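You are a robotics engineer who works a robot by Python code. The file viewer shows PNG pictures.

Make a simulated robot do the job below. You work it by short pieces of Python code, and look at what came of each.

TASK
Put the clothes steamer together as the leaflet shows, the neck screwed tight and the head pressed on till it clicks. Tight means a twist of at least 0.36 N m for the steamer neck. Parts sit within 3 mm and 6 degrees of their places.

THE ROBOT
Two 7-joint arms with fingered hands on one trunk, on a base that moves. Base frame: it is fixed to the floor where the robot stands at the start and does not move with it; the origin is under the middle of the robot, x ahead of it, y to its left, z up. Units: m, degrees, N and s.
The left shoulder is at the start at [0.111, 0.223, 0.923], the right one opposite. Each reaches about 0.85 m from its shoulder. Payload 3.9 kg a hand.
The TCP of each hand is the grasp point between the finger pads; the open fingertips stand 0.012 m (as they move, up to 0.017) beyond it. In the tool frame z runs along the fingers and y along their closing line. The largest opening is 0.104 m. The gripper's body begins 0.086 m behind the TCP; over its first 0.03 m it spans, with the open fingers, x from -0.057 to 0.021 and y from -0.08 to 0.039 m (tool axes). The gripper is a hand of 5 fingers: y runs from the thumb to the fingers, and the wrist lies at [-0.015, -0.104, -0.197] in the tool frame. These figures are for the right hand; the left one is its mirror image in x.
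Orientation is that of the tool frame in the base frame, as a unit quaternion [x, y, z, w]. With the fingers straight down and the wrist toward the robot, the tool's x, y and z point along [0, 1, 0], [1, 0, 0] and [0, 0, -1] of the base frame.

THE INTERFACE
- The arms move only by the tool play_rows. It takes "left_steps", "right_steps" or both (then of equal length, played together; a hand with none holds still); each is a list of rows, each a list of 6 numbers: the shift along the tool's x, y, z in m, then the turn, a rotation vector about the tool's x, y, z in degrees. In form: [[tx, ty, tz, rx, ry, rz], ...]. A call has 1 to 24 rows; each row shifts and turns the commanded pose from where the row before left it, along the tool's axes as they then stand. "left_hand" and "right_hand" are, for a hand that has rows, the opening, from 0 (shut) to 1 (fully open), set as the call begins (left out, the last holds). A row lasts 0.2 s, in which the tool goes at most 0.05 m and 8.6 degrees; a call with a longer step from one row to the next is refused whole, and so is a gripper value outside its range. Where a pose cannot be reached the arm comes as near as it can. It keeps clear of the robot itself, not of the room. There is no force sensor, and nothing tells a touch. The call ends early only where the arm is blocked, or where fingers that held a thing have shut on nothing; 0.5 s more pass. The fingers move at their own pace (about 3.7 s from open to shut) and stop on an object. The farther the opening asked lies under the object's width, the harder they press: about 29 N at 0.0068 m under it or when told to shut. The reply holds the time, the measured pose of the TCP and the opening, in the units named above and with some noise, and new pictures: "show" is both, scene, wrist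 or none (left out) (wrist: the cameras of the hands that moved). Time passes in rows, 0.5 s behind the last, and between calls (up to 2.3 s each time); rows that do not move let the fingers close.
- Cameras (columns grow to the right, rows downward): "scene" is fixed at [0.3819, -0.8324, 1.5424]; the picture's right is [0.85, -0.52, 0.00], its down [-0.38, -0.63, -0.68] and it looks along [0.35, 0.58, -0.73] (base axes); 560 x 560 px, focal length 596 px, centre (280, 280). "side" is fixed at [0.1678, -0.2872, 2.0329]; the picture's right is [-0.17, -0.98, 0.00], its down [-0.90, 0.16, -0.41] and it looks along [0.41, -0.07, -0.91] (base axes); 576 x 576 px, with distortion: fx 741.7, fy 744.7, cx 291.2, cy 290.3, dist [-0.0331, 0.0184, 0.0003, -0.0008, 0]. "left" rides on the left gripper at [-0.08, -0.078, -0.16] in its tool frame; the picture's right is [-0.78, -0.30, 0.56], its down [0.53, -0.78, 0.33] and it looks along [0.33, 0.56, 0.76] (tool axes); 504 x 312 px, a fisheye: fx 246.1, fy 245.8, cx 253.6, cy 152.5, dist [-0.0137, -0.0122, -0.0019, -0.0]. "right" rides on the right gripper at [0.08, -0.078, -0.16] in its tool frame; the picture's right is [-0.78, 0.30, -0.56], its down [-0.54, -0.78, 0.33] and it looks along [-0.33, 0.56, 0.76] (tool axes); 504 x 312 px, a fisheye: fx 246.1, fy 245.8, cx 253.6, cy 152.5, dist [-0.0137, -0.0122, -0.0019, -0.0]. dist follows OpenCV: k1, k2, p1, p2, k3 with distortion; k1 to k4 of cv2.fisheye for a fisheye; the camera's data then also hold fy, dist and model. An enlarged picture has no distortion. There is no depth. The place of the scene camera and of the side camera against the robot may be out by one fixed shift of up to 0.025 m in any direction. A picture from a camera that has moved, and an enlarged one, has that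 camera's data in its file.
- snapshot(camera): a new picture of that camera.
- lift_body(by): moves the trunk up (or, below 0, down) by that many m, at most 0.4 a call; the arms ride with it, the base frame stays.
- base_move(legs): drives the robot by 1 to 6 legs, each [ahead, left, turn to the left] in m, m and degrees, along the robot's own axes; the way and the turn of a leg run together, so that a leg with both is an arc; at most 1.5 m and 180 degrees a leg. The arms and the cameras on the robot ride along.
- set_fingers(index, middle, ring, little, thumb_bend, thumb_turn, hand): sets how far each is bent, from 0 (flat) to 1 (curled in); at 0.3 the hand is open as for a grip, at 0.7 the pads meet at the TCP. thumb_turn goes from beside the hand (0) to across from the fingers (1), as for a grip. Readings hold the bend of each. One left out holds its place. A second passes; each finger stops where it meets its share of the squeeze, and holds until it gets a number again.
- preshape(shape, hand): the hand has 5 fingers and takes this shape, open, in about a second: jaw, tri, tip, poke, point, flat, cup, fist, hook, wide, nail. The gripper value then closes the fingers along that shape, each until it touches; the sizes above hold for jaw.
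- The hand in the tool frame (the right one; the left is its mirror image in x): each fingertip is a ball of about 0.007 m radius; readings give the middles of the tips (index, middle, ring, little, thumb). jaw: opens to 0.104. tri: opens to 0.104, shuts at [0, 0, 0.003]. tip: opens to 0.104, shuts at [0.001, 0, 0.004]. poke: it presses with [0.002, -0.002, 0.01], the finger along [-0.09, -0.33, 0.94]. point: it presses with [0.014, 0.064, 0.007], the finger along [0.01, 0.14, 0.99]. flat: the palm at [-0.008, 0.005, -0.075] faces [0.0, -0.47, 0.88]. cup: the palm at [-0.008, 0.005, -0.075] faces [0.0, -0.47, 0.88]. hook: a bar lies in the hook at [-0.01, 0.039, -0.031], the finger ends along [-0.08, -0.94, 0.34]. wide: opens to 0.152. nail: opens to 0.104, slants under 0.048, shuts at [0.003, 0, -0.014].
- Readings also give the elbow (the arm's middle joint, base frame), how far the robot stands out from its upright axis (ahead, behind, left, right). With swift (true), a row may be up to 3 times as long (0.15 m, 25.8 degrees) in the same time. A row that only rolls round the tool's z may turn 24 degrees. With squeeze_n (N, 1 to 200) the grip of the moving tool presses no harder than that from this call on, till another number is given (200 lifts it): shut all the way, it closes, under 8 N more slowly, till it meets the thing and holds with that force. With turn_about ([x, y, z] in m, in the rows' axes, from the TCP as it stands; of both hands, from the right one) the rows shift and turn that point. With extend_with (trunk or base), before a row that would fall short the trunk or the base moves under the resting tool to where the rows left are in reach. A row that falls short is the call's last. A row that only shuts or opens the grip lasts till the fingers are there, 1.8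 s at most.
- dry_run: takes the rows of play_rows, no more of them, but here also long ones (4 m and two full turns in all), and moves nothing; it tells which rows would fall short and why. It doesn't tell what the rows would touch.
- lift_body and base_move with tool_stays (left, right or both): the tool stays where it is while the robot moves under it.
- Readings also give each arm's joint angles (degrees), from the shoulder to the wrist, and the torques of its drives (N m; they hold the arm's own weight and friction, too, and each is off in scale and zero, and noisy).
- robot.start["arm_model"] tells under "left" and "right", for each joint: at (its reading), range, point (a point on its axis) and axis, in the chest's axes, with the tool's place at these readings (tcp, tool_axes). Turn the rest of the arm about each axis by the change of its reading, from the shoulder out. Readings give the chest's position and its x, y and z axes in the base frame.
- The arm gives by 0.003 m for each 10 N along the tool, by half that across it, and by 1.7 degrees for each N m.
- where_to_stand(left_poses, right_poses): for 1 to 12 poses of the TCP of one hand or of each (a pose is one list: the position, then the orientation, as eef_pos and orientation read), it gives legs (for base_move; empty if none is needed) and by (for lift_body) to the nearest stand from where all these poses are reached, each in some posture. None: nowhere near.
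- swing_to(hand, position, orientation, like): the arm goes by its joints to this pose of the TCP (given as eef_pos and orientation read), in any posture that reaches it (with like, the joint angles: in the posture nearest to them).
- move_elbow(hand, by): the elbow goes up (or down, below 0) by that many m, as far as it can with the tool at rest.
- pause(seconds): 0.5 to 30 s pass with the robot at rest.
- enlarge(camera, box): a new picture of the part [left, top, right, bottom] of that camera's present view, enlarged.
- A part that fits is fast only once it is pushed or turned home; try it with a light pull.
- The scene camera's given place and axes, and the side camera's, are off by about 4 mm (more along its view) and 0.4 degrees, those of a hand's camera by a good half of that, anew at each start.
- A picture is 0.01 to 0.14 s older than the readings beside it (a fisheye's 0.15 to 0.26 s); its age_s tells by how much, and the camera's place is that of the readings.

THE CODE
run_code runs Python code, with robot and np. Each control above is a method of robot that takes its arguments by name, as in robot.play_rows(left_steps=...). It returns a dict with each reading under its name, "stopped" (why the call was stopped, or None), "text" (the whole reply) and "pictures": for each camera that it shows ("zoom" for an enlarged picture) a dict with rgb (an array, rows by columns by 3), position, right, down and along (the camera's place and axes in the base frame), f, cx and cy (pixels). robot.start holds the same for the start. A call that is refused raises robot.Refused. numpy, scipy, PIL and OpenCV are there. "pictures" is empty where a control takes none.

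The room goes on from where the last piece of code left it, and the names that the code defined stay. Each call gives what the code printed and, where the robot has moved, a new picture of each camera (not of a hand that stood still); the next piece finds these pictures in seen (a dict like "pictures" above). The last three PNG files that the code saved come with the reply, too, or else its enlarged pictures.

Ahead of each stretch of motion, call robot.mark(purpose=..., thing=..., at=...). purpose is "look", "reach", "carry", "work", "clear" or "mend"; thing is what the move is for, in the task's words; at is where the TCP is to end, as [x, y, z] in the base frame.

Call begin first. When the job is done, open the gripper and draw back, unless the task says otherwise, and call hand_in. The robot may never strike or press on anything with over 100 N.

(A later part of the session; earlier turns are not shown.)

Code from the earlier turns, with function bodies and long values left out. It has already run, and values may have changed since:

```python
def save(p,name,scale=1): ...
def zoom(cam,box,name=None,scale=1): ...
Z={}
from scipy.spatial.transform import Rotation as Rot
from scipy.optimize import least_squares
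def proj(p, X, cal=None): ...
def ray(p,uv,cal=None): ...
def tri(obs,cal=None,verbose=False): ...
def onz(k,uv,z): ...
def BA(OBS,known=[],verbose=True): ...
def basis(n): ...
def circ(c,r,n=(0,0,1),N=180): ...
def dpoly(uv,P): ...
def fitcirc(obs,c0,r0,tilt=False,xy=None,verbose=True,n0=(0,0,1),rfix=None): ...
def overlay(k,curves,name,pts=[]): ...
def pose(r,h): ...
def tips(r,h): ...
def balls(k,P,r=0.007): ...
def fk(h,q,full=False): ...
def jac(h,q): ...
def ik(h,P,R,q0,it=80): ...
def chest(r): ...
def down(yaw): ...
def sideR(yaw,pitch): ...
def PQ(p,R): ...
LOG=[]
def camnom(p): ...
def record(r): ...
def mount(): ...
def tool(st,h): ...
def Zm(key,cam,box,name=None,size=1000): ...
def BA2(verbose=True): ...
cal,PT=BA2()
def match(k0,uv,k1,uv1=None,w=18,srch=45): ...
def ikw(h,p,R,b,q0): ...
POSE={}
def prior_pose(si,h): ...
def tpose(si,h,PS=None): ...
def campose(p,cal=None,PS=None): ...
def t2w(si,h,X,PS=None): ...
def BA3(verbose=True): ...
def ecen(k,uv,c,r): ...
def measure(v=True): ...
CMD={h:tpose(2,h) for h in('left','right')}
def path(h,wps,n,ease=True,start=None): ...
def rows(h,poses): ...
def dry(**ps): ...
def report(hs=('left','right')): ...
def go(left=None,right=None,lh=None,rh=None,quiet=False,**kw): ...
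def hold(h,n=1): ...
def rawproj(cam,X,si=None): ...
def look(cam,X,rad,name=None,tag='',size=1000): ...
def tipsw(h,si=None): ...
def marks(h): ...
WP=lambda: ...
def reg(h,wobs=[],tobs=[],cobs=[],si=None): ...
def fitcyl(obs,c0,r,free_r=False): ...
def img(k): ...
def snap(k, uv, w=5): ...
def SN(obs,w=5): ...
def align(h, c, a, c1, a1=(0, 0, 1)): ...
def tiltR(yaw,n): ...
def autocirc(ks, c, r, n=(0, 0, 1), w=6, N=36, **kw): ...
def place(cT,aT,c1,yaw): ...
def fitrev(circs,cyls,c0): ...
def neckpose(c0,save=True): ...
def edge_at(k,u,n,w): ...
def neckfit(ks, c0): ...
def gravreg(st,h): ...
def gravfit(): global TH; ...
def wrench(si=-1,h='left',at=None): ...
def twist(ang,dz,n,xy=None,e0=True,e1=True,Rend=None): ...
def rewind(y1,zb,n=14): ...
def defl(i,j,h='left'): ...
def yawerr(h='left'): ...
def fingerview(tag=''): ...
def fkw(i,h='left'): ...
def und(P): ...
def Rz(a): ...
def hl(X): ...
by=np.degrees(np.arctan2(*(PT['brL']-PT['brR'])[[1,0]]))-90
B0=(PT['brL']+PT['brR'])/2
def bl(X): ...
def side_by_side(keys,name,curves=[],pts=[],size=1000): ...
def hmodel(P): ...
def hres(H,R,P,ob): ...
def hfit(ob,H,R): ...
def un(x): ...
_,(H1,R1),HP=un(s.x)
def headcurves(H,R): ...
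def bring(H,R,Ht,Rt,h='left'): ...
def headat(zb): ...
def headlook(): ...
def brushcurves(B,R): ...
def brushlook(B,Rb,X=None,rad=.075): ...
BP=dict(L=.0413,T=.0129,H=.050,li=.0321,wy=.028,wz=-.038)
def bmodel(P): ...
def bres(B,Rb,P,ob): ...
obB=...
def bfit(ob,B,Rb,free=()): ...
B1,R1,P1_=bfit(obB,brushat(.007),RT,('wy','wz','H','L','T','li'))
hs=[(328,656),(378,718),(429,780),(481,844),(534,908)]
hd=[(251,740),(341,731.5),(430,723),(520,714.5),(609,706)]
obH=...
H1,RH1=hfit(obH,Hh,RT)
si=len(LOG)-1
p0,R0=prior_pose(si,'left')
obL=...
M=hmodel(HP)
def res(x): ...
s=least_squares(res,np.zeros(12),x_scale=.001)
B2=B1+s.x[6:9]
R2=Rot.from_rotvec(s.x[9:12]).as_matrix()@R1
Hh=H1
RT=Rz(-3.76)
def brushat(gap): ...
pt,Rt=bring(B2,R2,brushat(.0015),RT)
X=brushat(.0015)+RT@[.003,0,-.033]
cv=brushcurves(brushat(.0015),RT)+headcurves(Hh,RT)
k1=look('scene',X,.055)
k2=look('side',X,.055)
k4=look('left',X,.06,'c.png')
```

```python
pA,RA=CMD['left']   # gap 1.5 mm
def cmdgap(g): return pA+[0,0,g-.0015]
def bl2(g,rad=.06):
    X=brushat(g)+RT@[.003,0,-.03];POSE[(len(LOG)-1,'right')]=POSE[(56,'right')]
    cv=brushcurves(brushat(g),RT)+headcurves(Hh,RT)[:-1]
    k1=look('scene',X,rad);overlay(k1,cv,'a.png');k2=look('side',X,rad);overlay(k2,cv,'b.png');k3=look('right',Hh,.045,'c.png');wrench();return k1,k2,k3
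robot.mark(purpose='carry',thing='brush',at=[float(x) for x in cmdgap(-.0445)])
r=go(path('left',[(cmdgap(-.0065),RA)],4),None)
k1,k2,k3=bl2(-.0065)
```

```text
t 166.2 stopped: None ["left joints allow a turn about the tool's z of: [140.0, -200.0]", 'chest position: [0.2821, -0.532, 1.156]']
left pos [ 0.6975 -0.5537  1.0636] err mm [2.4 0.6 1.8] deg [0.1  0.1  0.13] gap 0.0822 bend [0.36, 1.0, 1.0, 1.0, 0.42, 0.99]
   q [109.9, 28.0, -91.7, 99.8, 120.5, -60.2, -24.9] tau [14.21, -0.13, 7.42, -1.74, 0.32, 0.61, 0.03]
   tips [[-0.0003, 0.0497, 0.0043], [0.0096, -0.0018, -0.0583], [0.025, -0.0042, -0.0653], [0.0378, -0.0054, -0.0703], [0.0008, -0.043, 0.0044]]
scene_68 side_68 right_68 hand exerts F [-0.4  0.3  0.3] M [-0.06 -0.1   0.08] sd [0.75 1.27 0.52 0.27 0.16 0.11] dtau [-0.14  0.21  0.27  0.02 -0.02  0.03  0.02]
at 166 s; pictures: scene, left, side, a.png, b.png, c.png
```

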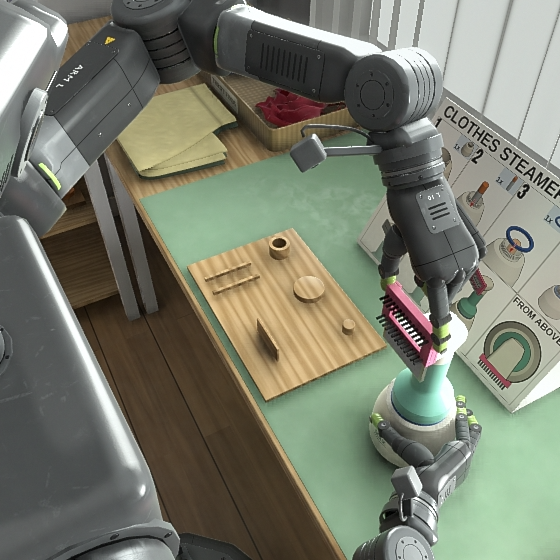

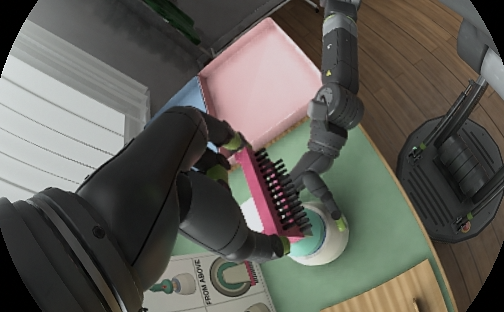

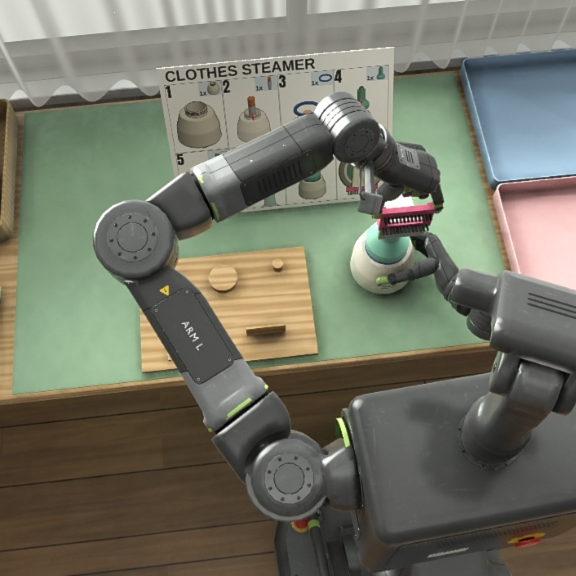

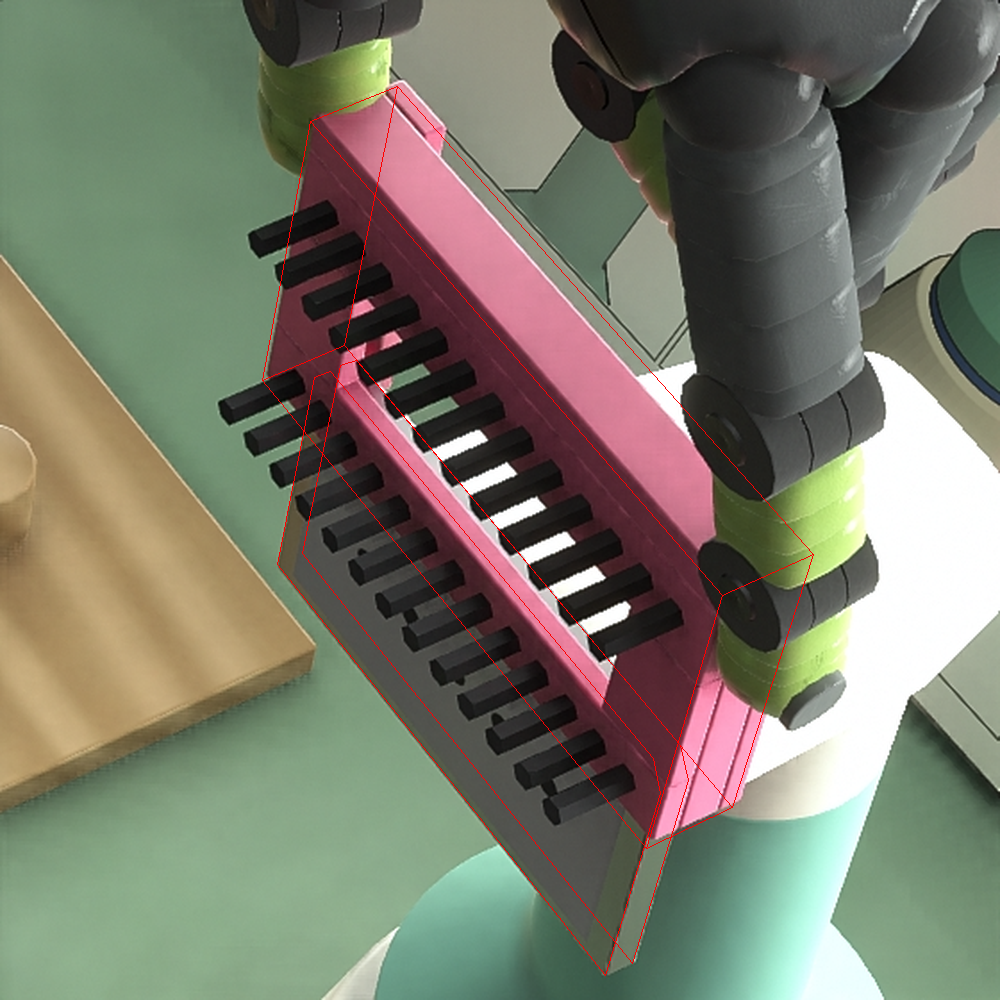

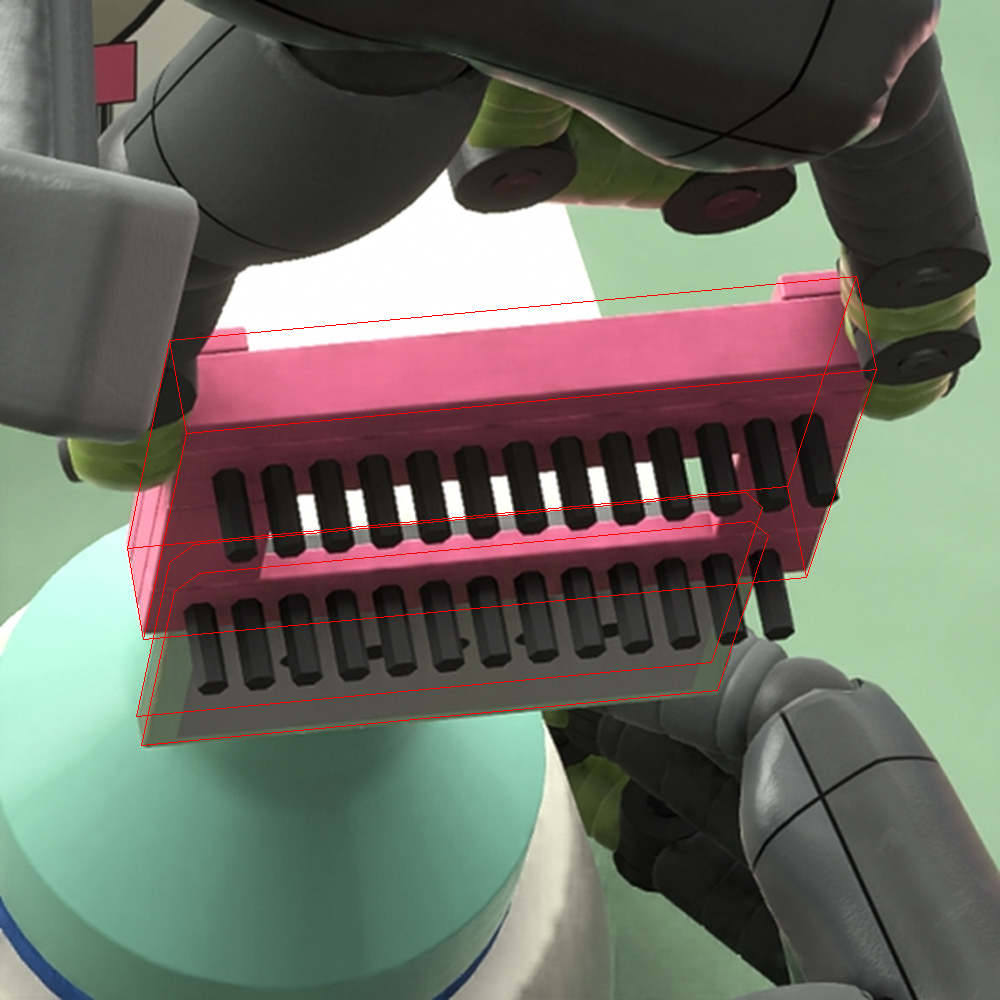

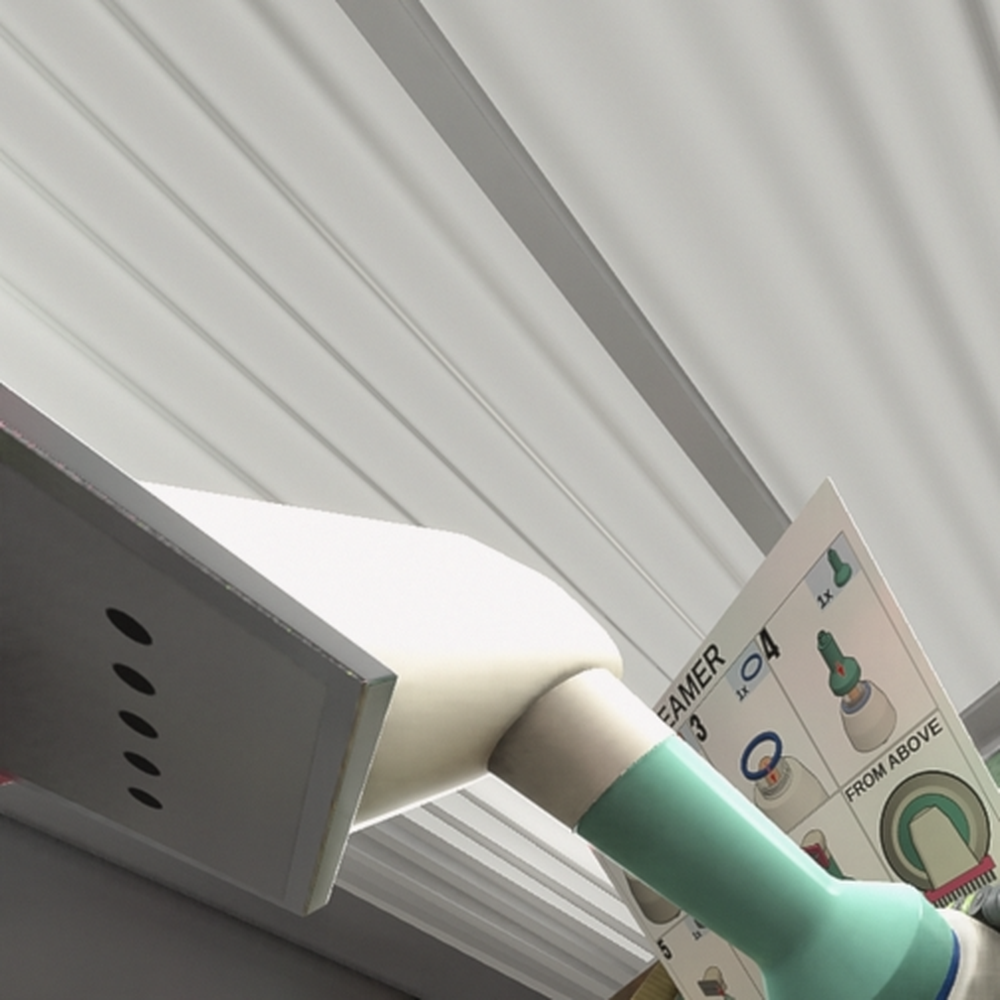

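```python
pA=pA+[-.0005,0,0]
robot.mark(purpose='work',thing='brush',at=[float(x) for x in cmdgap(-.0455)])
r=go(path('left',[(cmdgap(-.0455),RA)],9),None)
k1,k2,k3=bl2(-.045)
```

```text
t 168.3 stopped: None ["left joints allow a turn about the tool's z of: [150.0, -200.0]", 'chest position: [0.282, -0.532, 1.156]']
left pos [ 0.6975 -0.5536  1.0252] err mm [2.8 0.6 2.4] deg [-0.01  0.06  0.13] gap 0.0823 bend [0.36, 1.0, 1.0, 1.0, 0.42, 0.99]
   q [106.2, 28.6, -93.5, 102.0, 116.4, -56.7, -24.7] tau [13.38, -1.92, 6.35, -1.05, 0.23, 0.54, 0.03]
   tips [[-0.0003, 0.0497, 0.0043], [0.0096, -0.0018, -0.0583], [0.025, -0.0042, -0.0653], [0.0378, -0.0054, -0.0703], [0.0008, -0.043, 0.0044]]
scene_69 side_69 right_69 hand exerts F [ 0.3 -3.1 -2.9] M [ 0.4   0.05 -0.03] sd [0.73 1.29 0.51 0.27 0.16 0.11] dtau [-1.13 -1.57 -0.91  0.36 -0.09 -0.04  0.02]
at 168 s; pictures: scene, left, side, a.png, b.png, c.png
```

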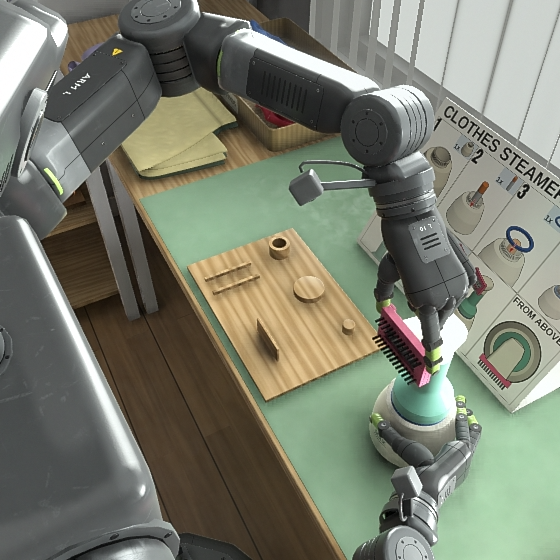

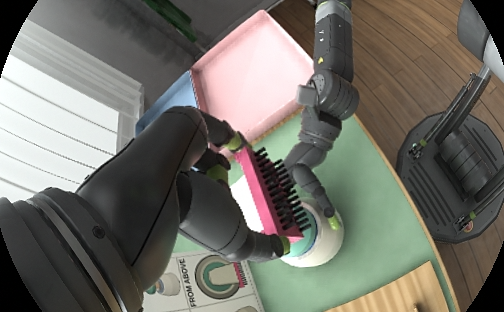

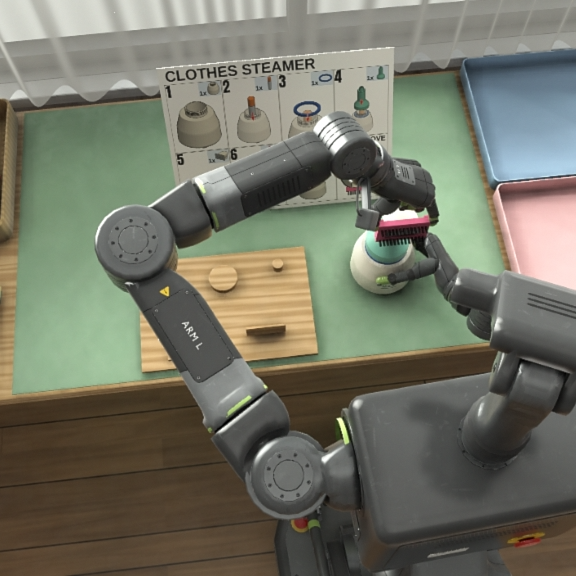

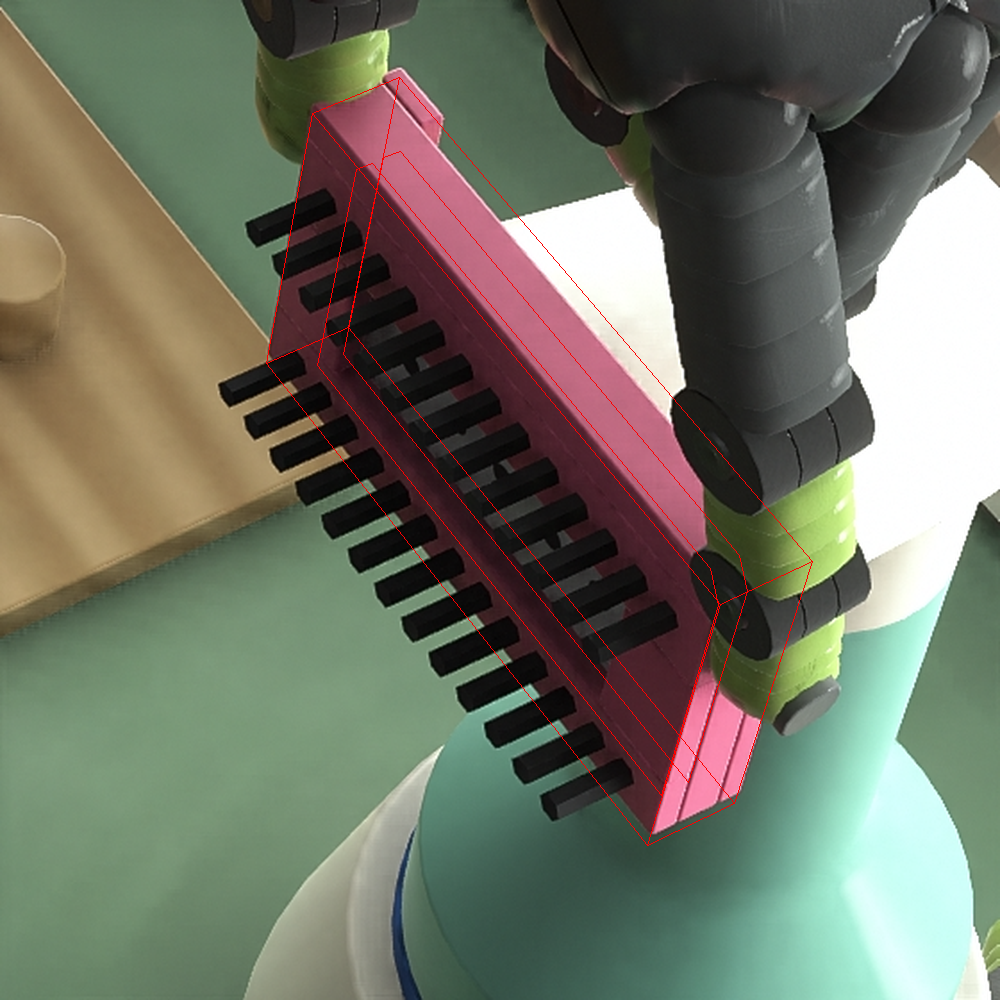

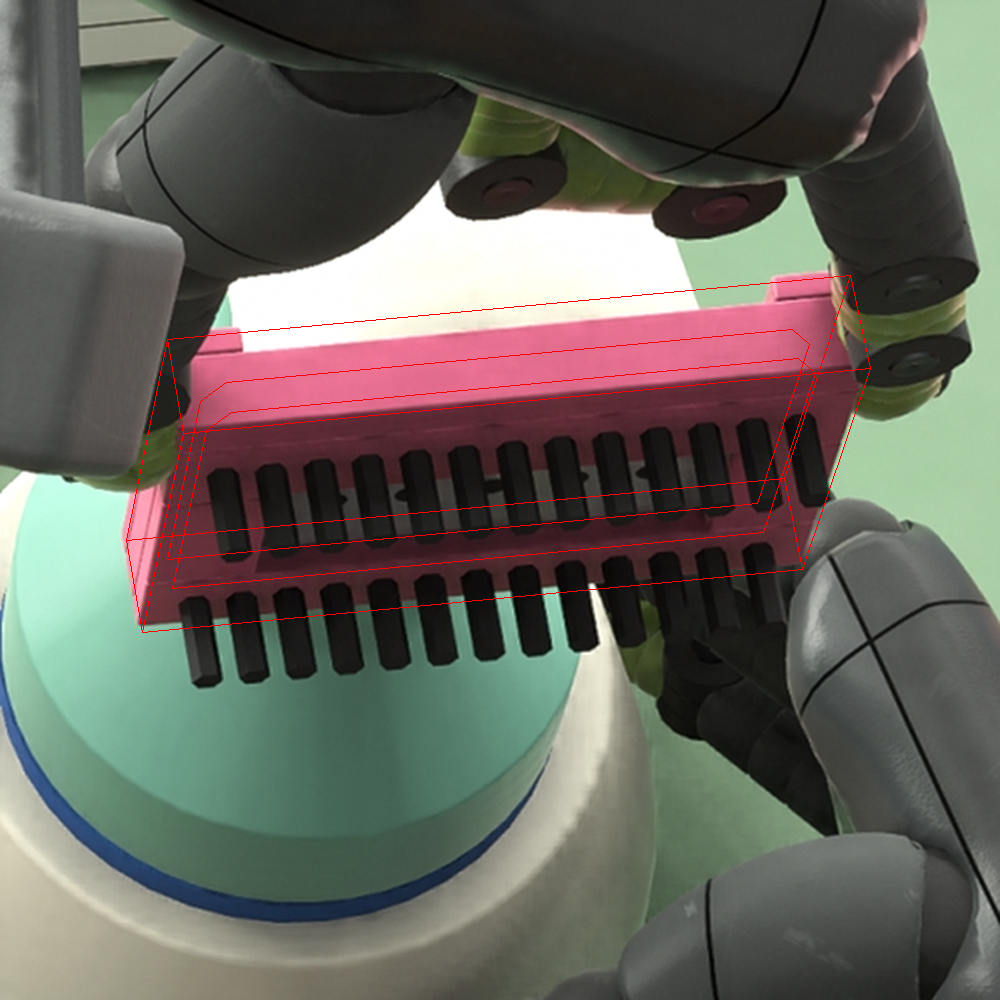

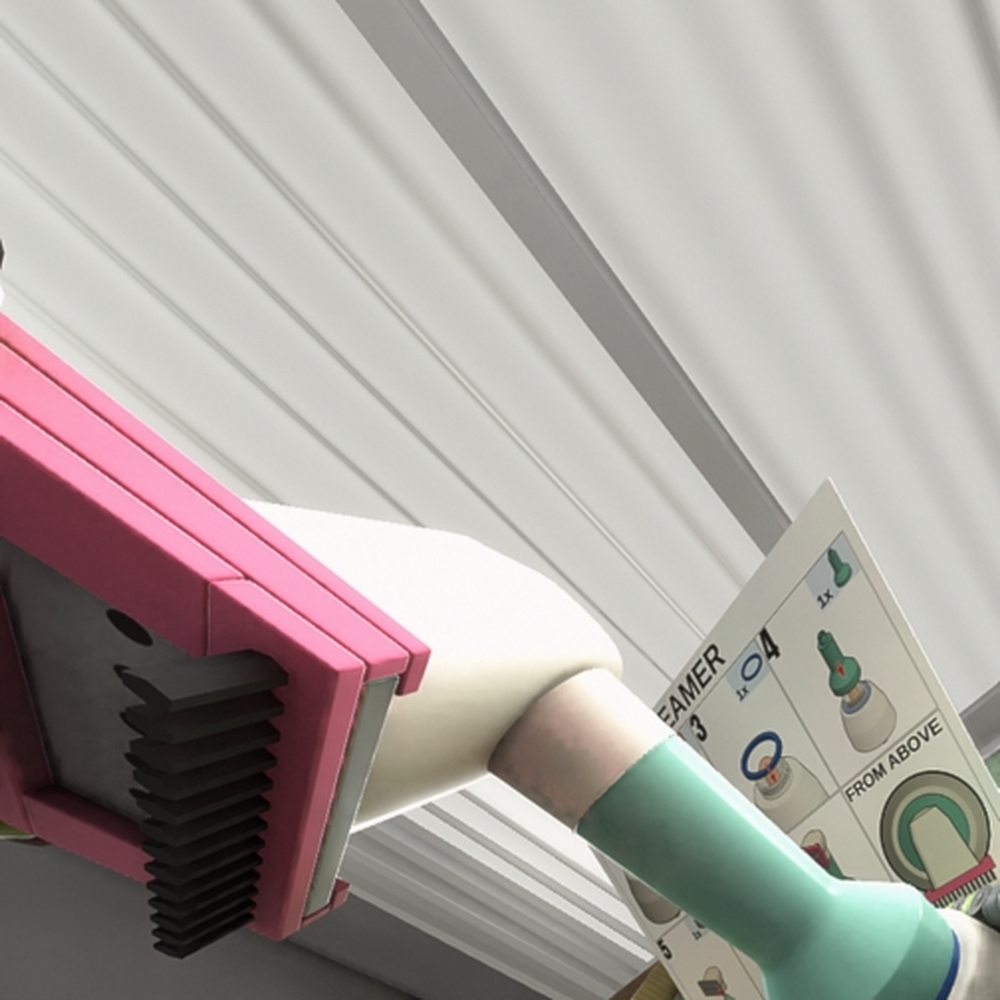

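```python
pA=pA+[-.0004,0,0]
robot.mark(purpose='work',thing='brush',at=[float(x) for x in cmdgap(-.046)])
r=go(path('left',[(cmdgap(-.0515),RA)],4),None)
k1,k2,k3=bl2(-.045)
```

```text
t 169.3 stopped: None ["left joints allow a turn about the tool's z of: [150.0, -200.0]", 'chest position: [0.2805, -0.5321, 1.1536]']
left pos [ 0.6951 -0.5533  1.0239] err mm [0.8 0.9 7.1] deg [-0.02 -0.09  0.03] gap 0.0822 bend [0.36, 1.0, 1.0, 1.0, 0.42, 0.99]
   q [106.8, 28.6, -94.5, 102.3, 116.8, -55.9, -25.1] tau [11.27, -1.29, 3.85, -1.31, -0.4, 0.11, -0.04]
   tips [[-0.0003, 0.0497, 0.0043], [0.0096, -0.0018, -0.0583], [0.025, -0.0042, -0.0653], [0.0378, -0.0054, -0.0703], [-0.0013, -0.0433, 0.0038]]
scene_70 side_70 right_70 hand exerts F [ 1.8 -2.  -9.2] M [0.21 0.02 0.07] sd [0.73 1.3  0.51 0.27 0.16 0.11] dtau [-3.2  -0.94 -3.39  0.14 -0.72 -0.47 -0.05]
at 169 s; pictures: scene, side, a.png, b.png, c.png
```

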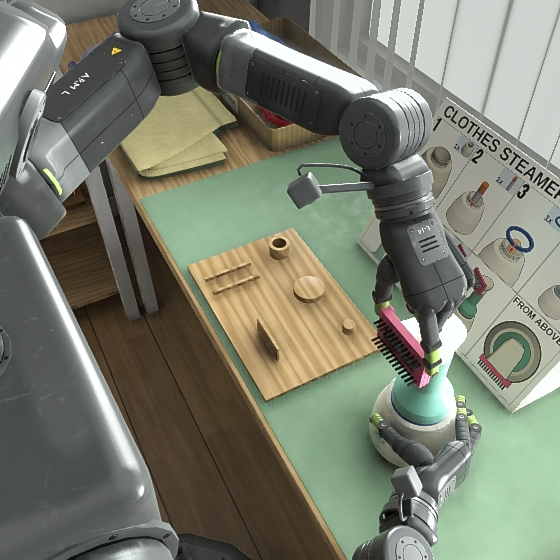

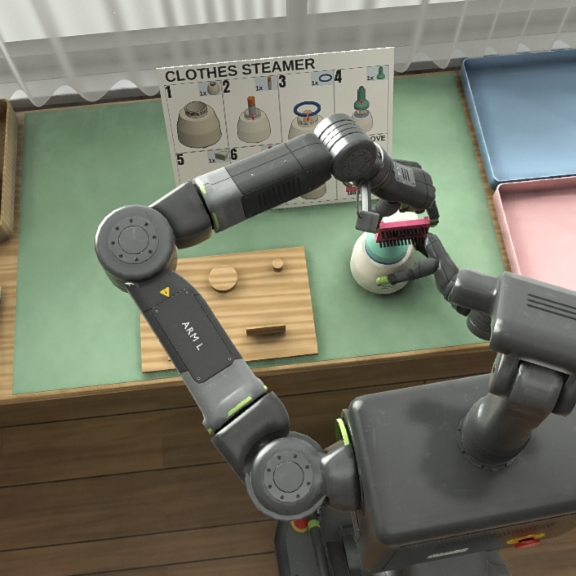

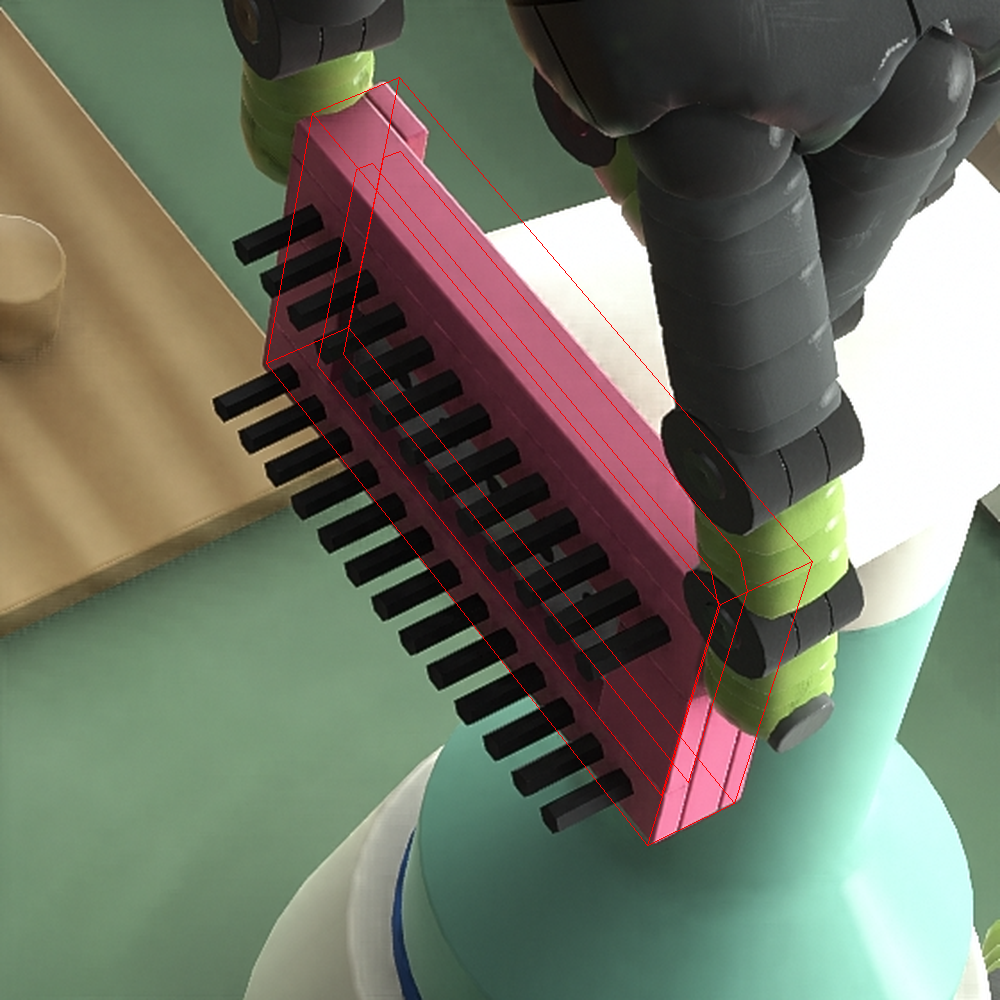

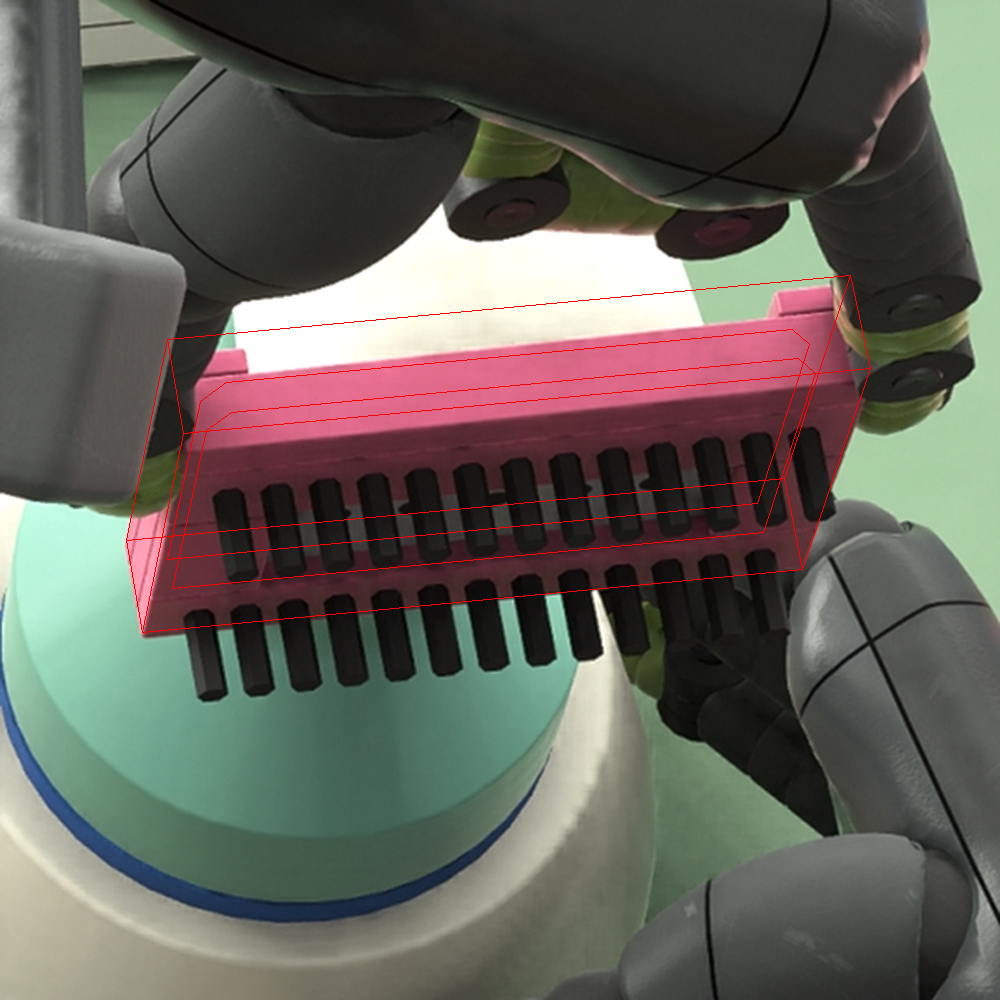

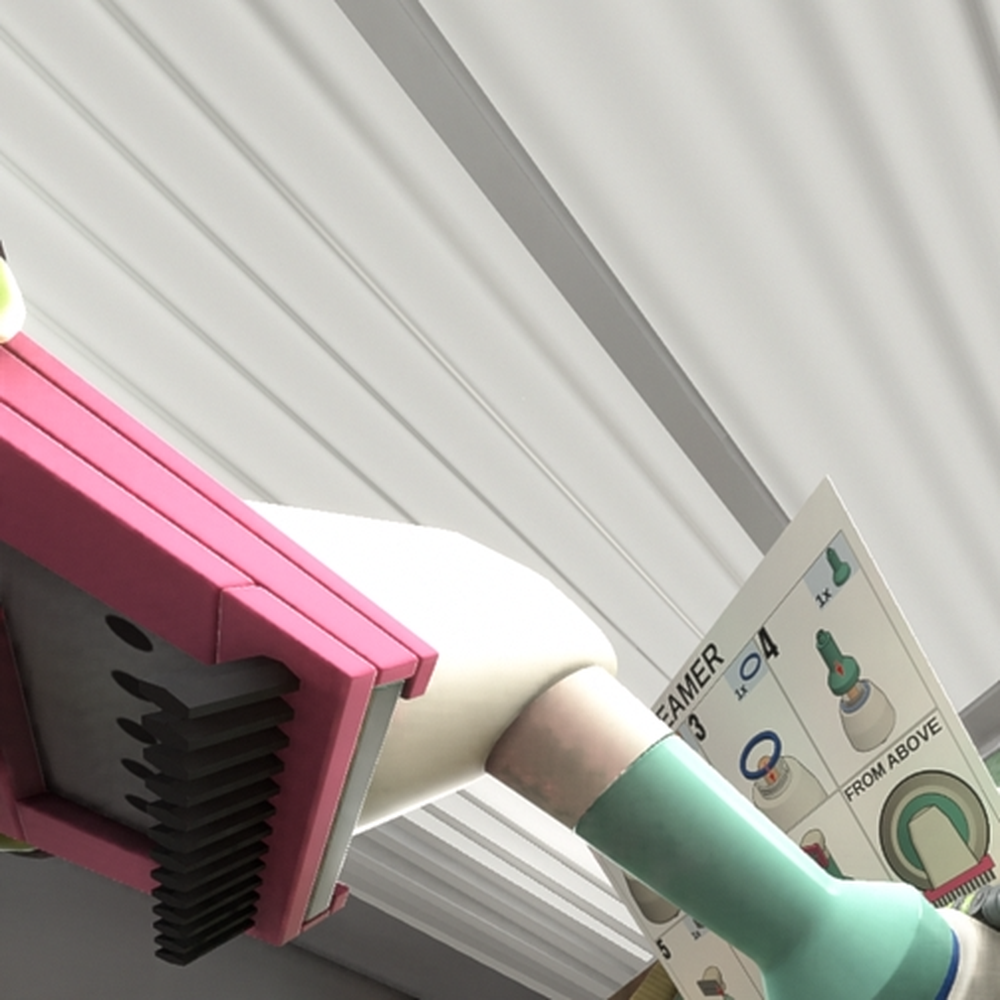

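```python
k5=look('right',Hh+RT@[.003,-.03,-.02],.018,'a.png',tag='c')
k6=look('scene',Hh+RT@[.003,.038,.02],.02,'b.png',tag='c')
overlay('scene_60',[],'c.png') if False else None
for kk in ['scene_b2','right_52b','left_b2']: print(kk,Z[kk]['rgb'].shape)
overlay('left_b2',[],'c.png')
# cap seam on the right end face, from the picture of the brush on its stand
def onplane(k,uv,X,n):
    t,d=ray(Z[k],uv);return t+d*((X-t)@n)/(d@n)
n=Rz(by)[:,1]
for uv in [(657,617),(659,647),(690,635),(732,620),(661,867),(690,855),(736,836)]: print(uv,bl(onplane('scene_60',uv,B0-n*.0413,n)))
```

```text
right_70c scene_70c scene_b2 (560, 560, 3)
right_52b (504, 504, 3)
left_b2 (504, 504, 3)
(657, 617) [ -0.  -41.3  -0. ]
(659, 647) [  0.2 -41.3  -5.9]
(690, 635) [  4.2 -41.3  -6.1]
(732, 620) [  9.6 -41.3  -6.6]
(661, 867) [ -0.  -41.3 -49.6]
(690, 855) [  3.9 -41.3 -49.7]
(736, 836) [ 10.1 -41.3 -49.8]
at 169 s; pictures: a.png, b.png, c.png
```

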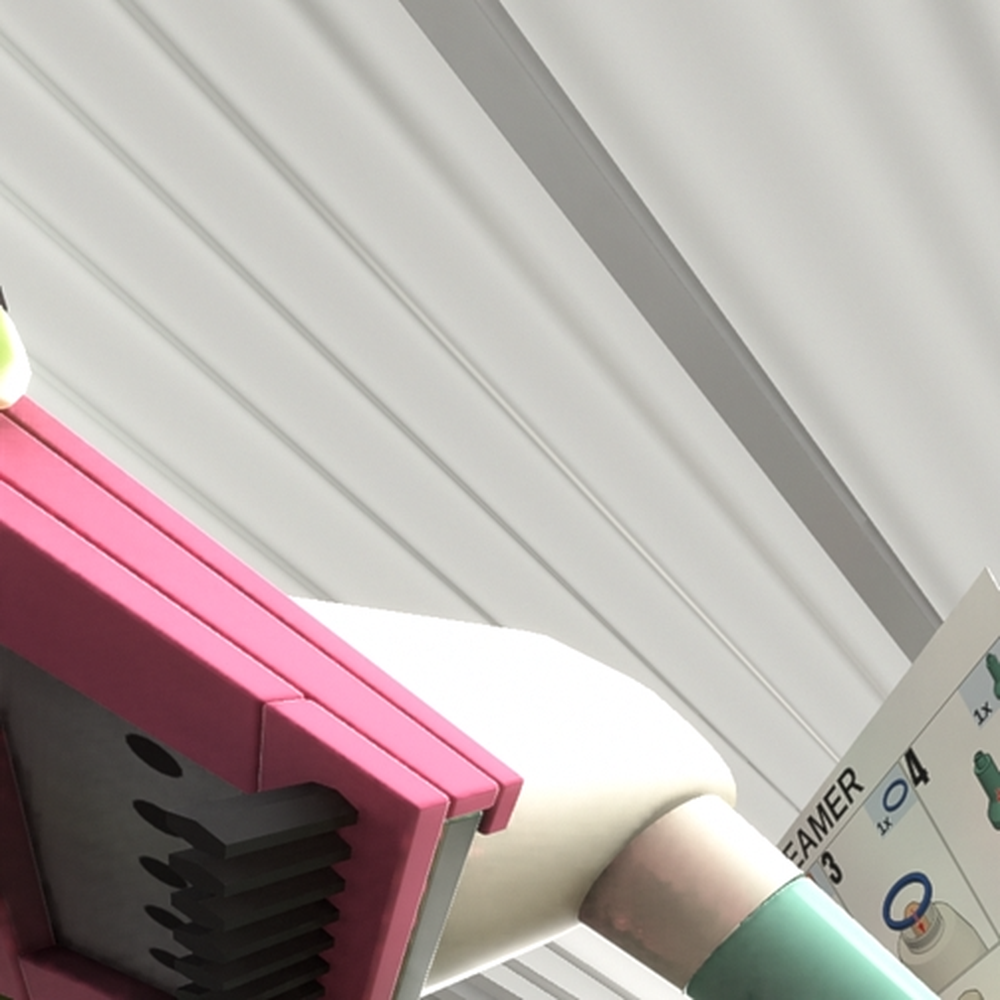

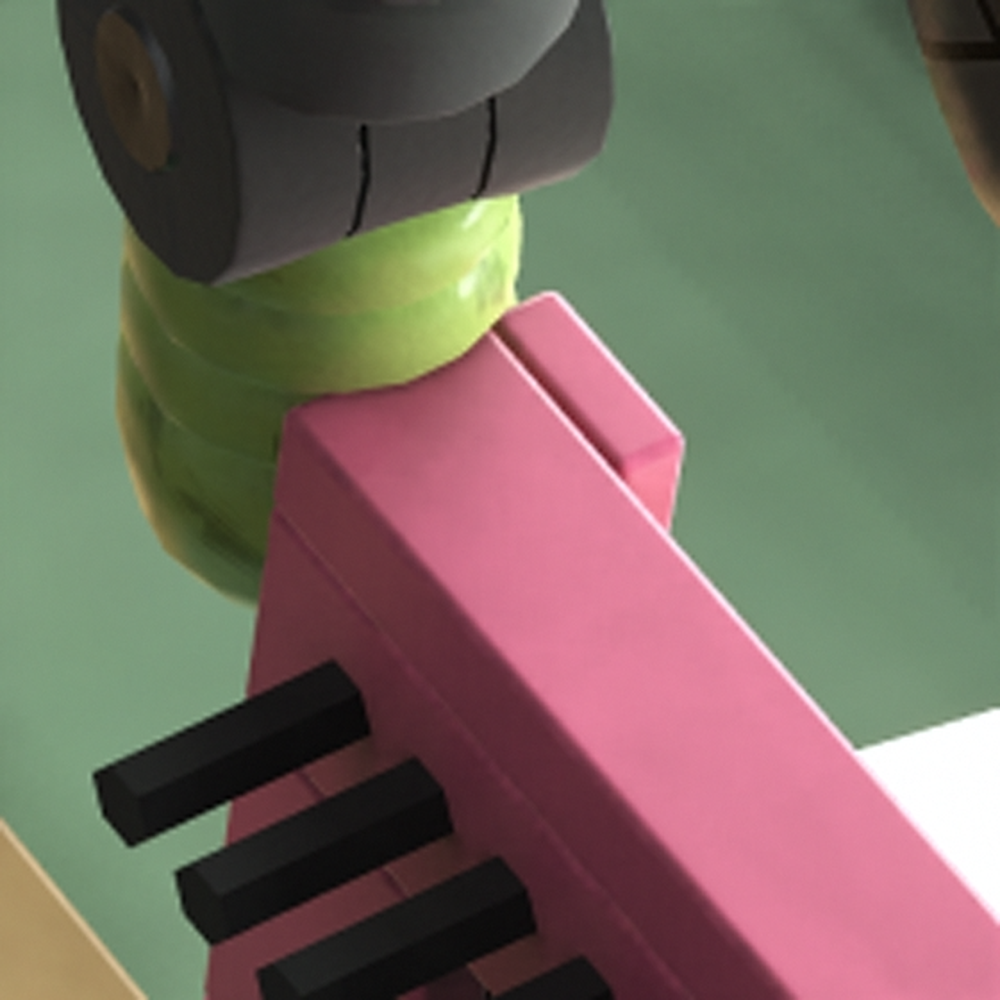

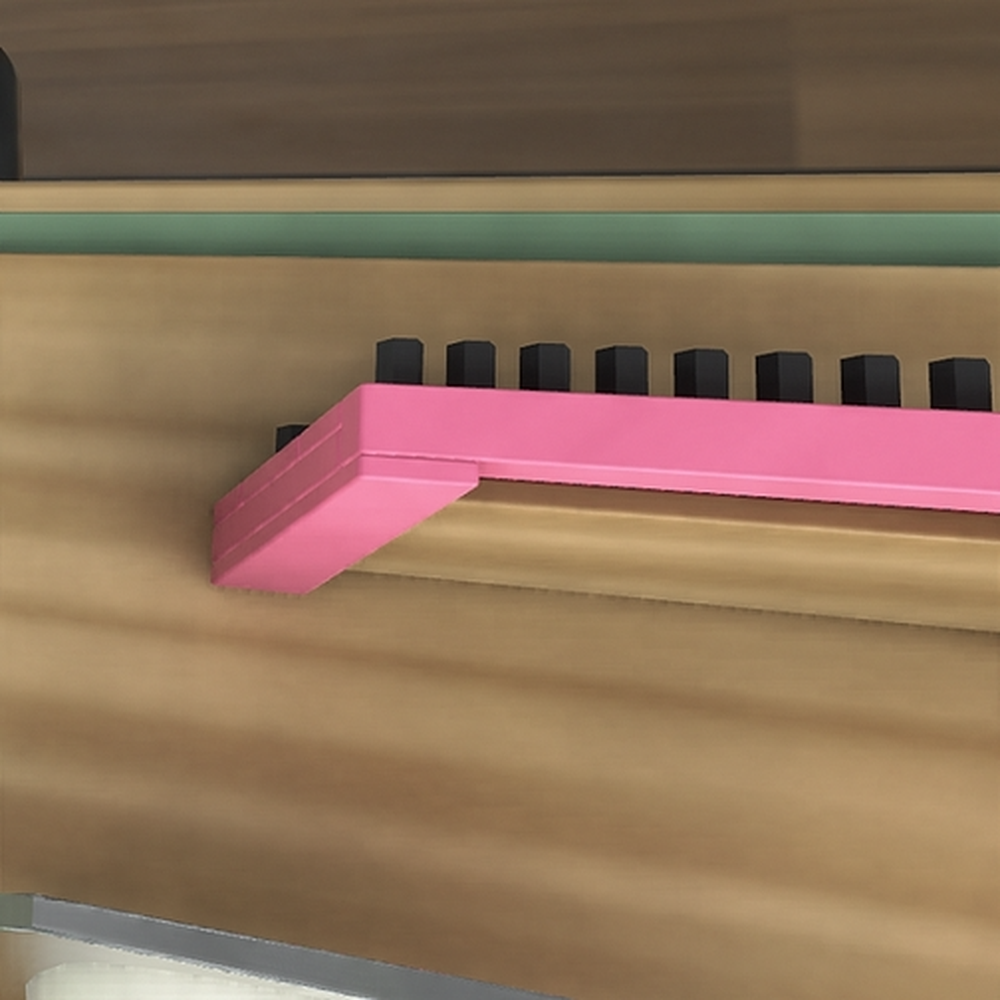

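```python
pA=pA+[.0003,0,0]
robot.mark(purpose='work',thing='brush',at=[float(x) for x in cmdgap(-.0425)])
r=go(path('left',[(cmdgap(-.0422),RA)],4),None)
k1,k2,k3=bl2(-.044)
```

```text
t 170.4 stopped: None ["left joints allow a turn about the tool's z of: [150.0, -200.0]", 'chest position: [0.2828, -0.5326, 1.1542]']
left pos [ 0.6976 -0.5532  1.0284] err mm [3.1 1.  2.3] deg [0.03 0.05 0.09] gap 0.0824 bend [0.36, 1.0, 1.0, 1.0, 0.42, 0.99]
   q [107.0, 28.4, -94.0, 101.7, 117.3, -56.6, -25.1] tau [15.01, -0.79, 7.68, -2.17, 0.18, 0.63, 0.01]
   tips [[-0.0003, 0.0497, 0.0043], [0.0096, -0.0018, -0.0583], [0.025, -0.0042, -0.0653], [0.0378, -0.0054, -0.0703], [-0.0013, -0.0433, 0.0038]]
scene_71 side_71 right_71 hand exerts F [ 2.2 -1.3  1.5] M [ 0.43  0.24 -0.14] sd [0.74 1.29 0.51 0.27 0.16 0.11] dtau [ 0.52 -0.45  0.44 -0.7  -0.15  0.05 -0.  ]
at 170 s; pictures: scene, left, side, a.png, b.png, c.png
```

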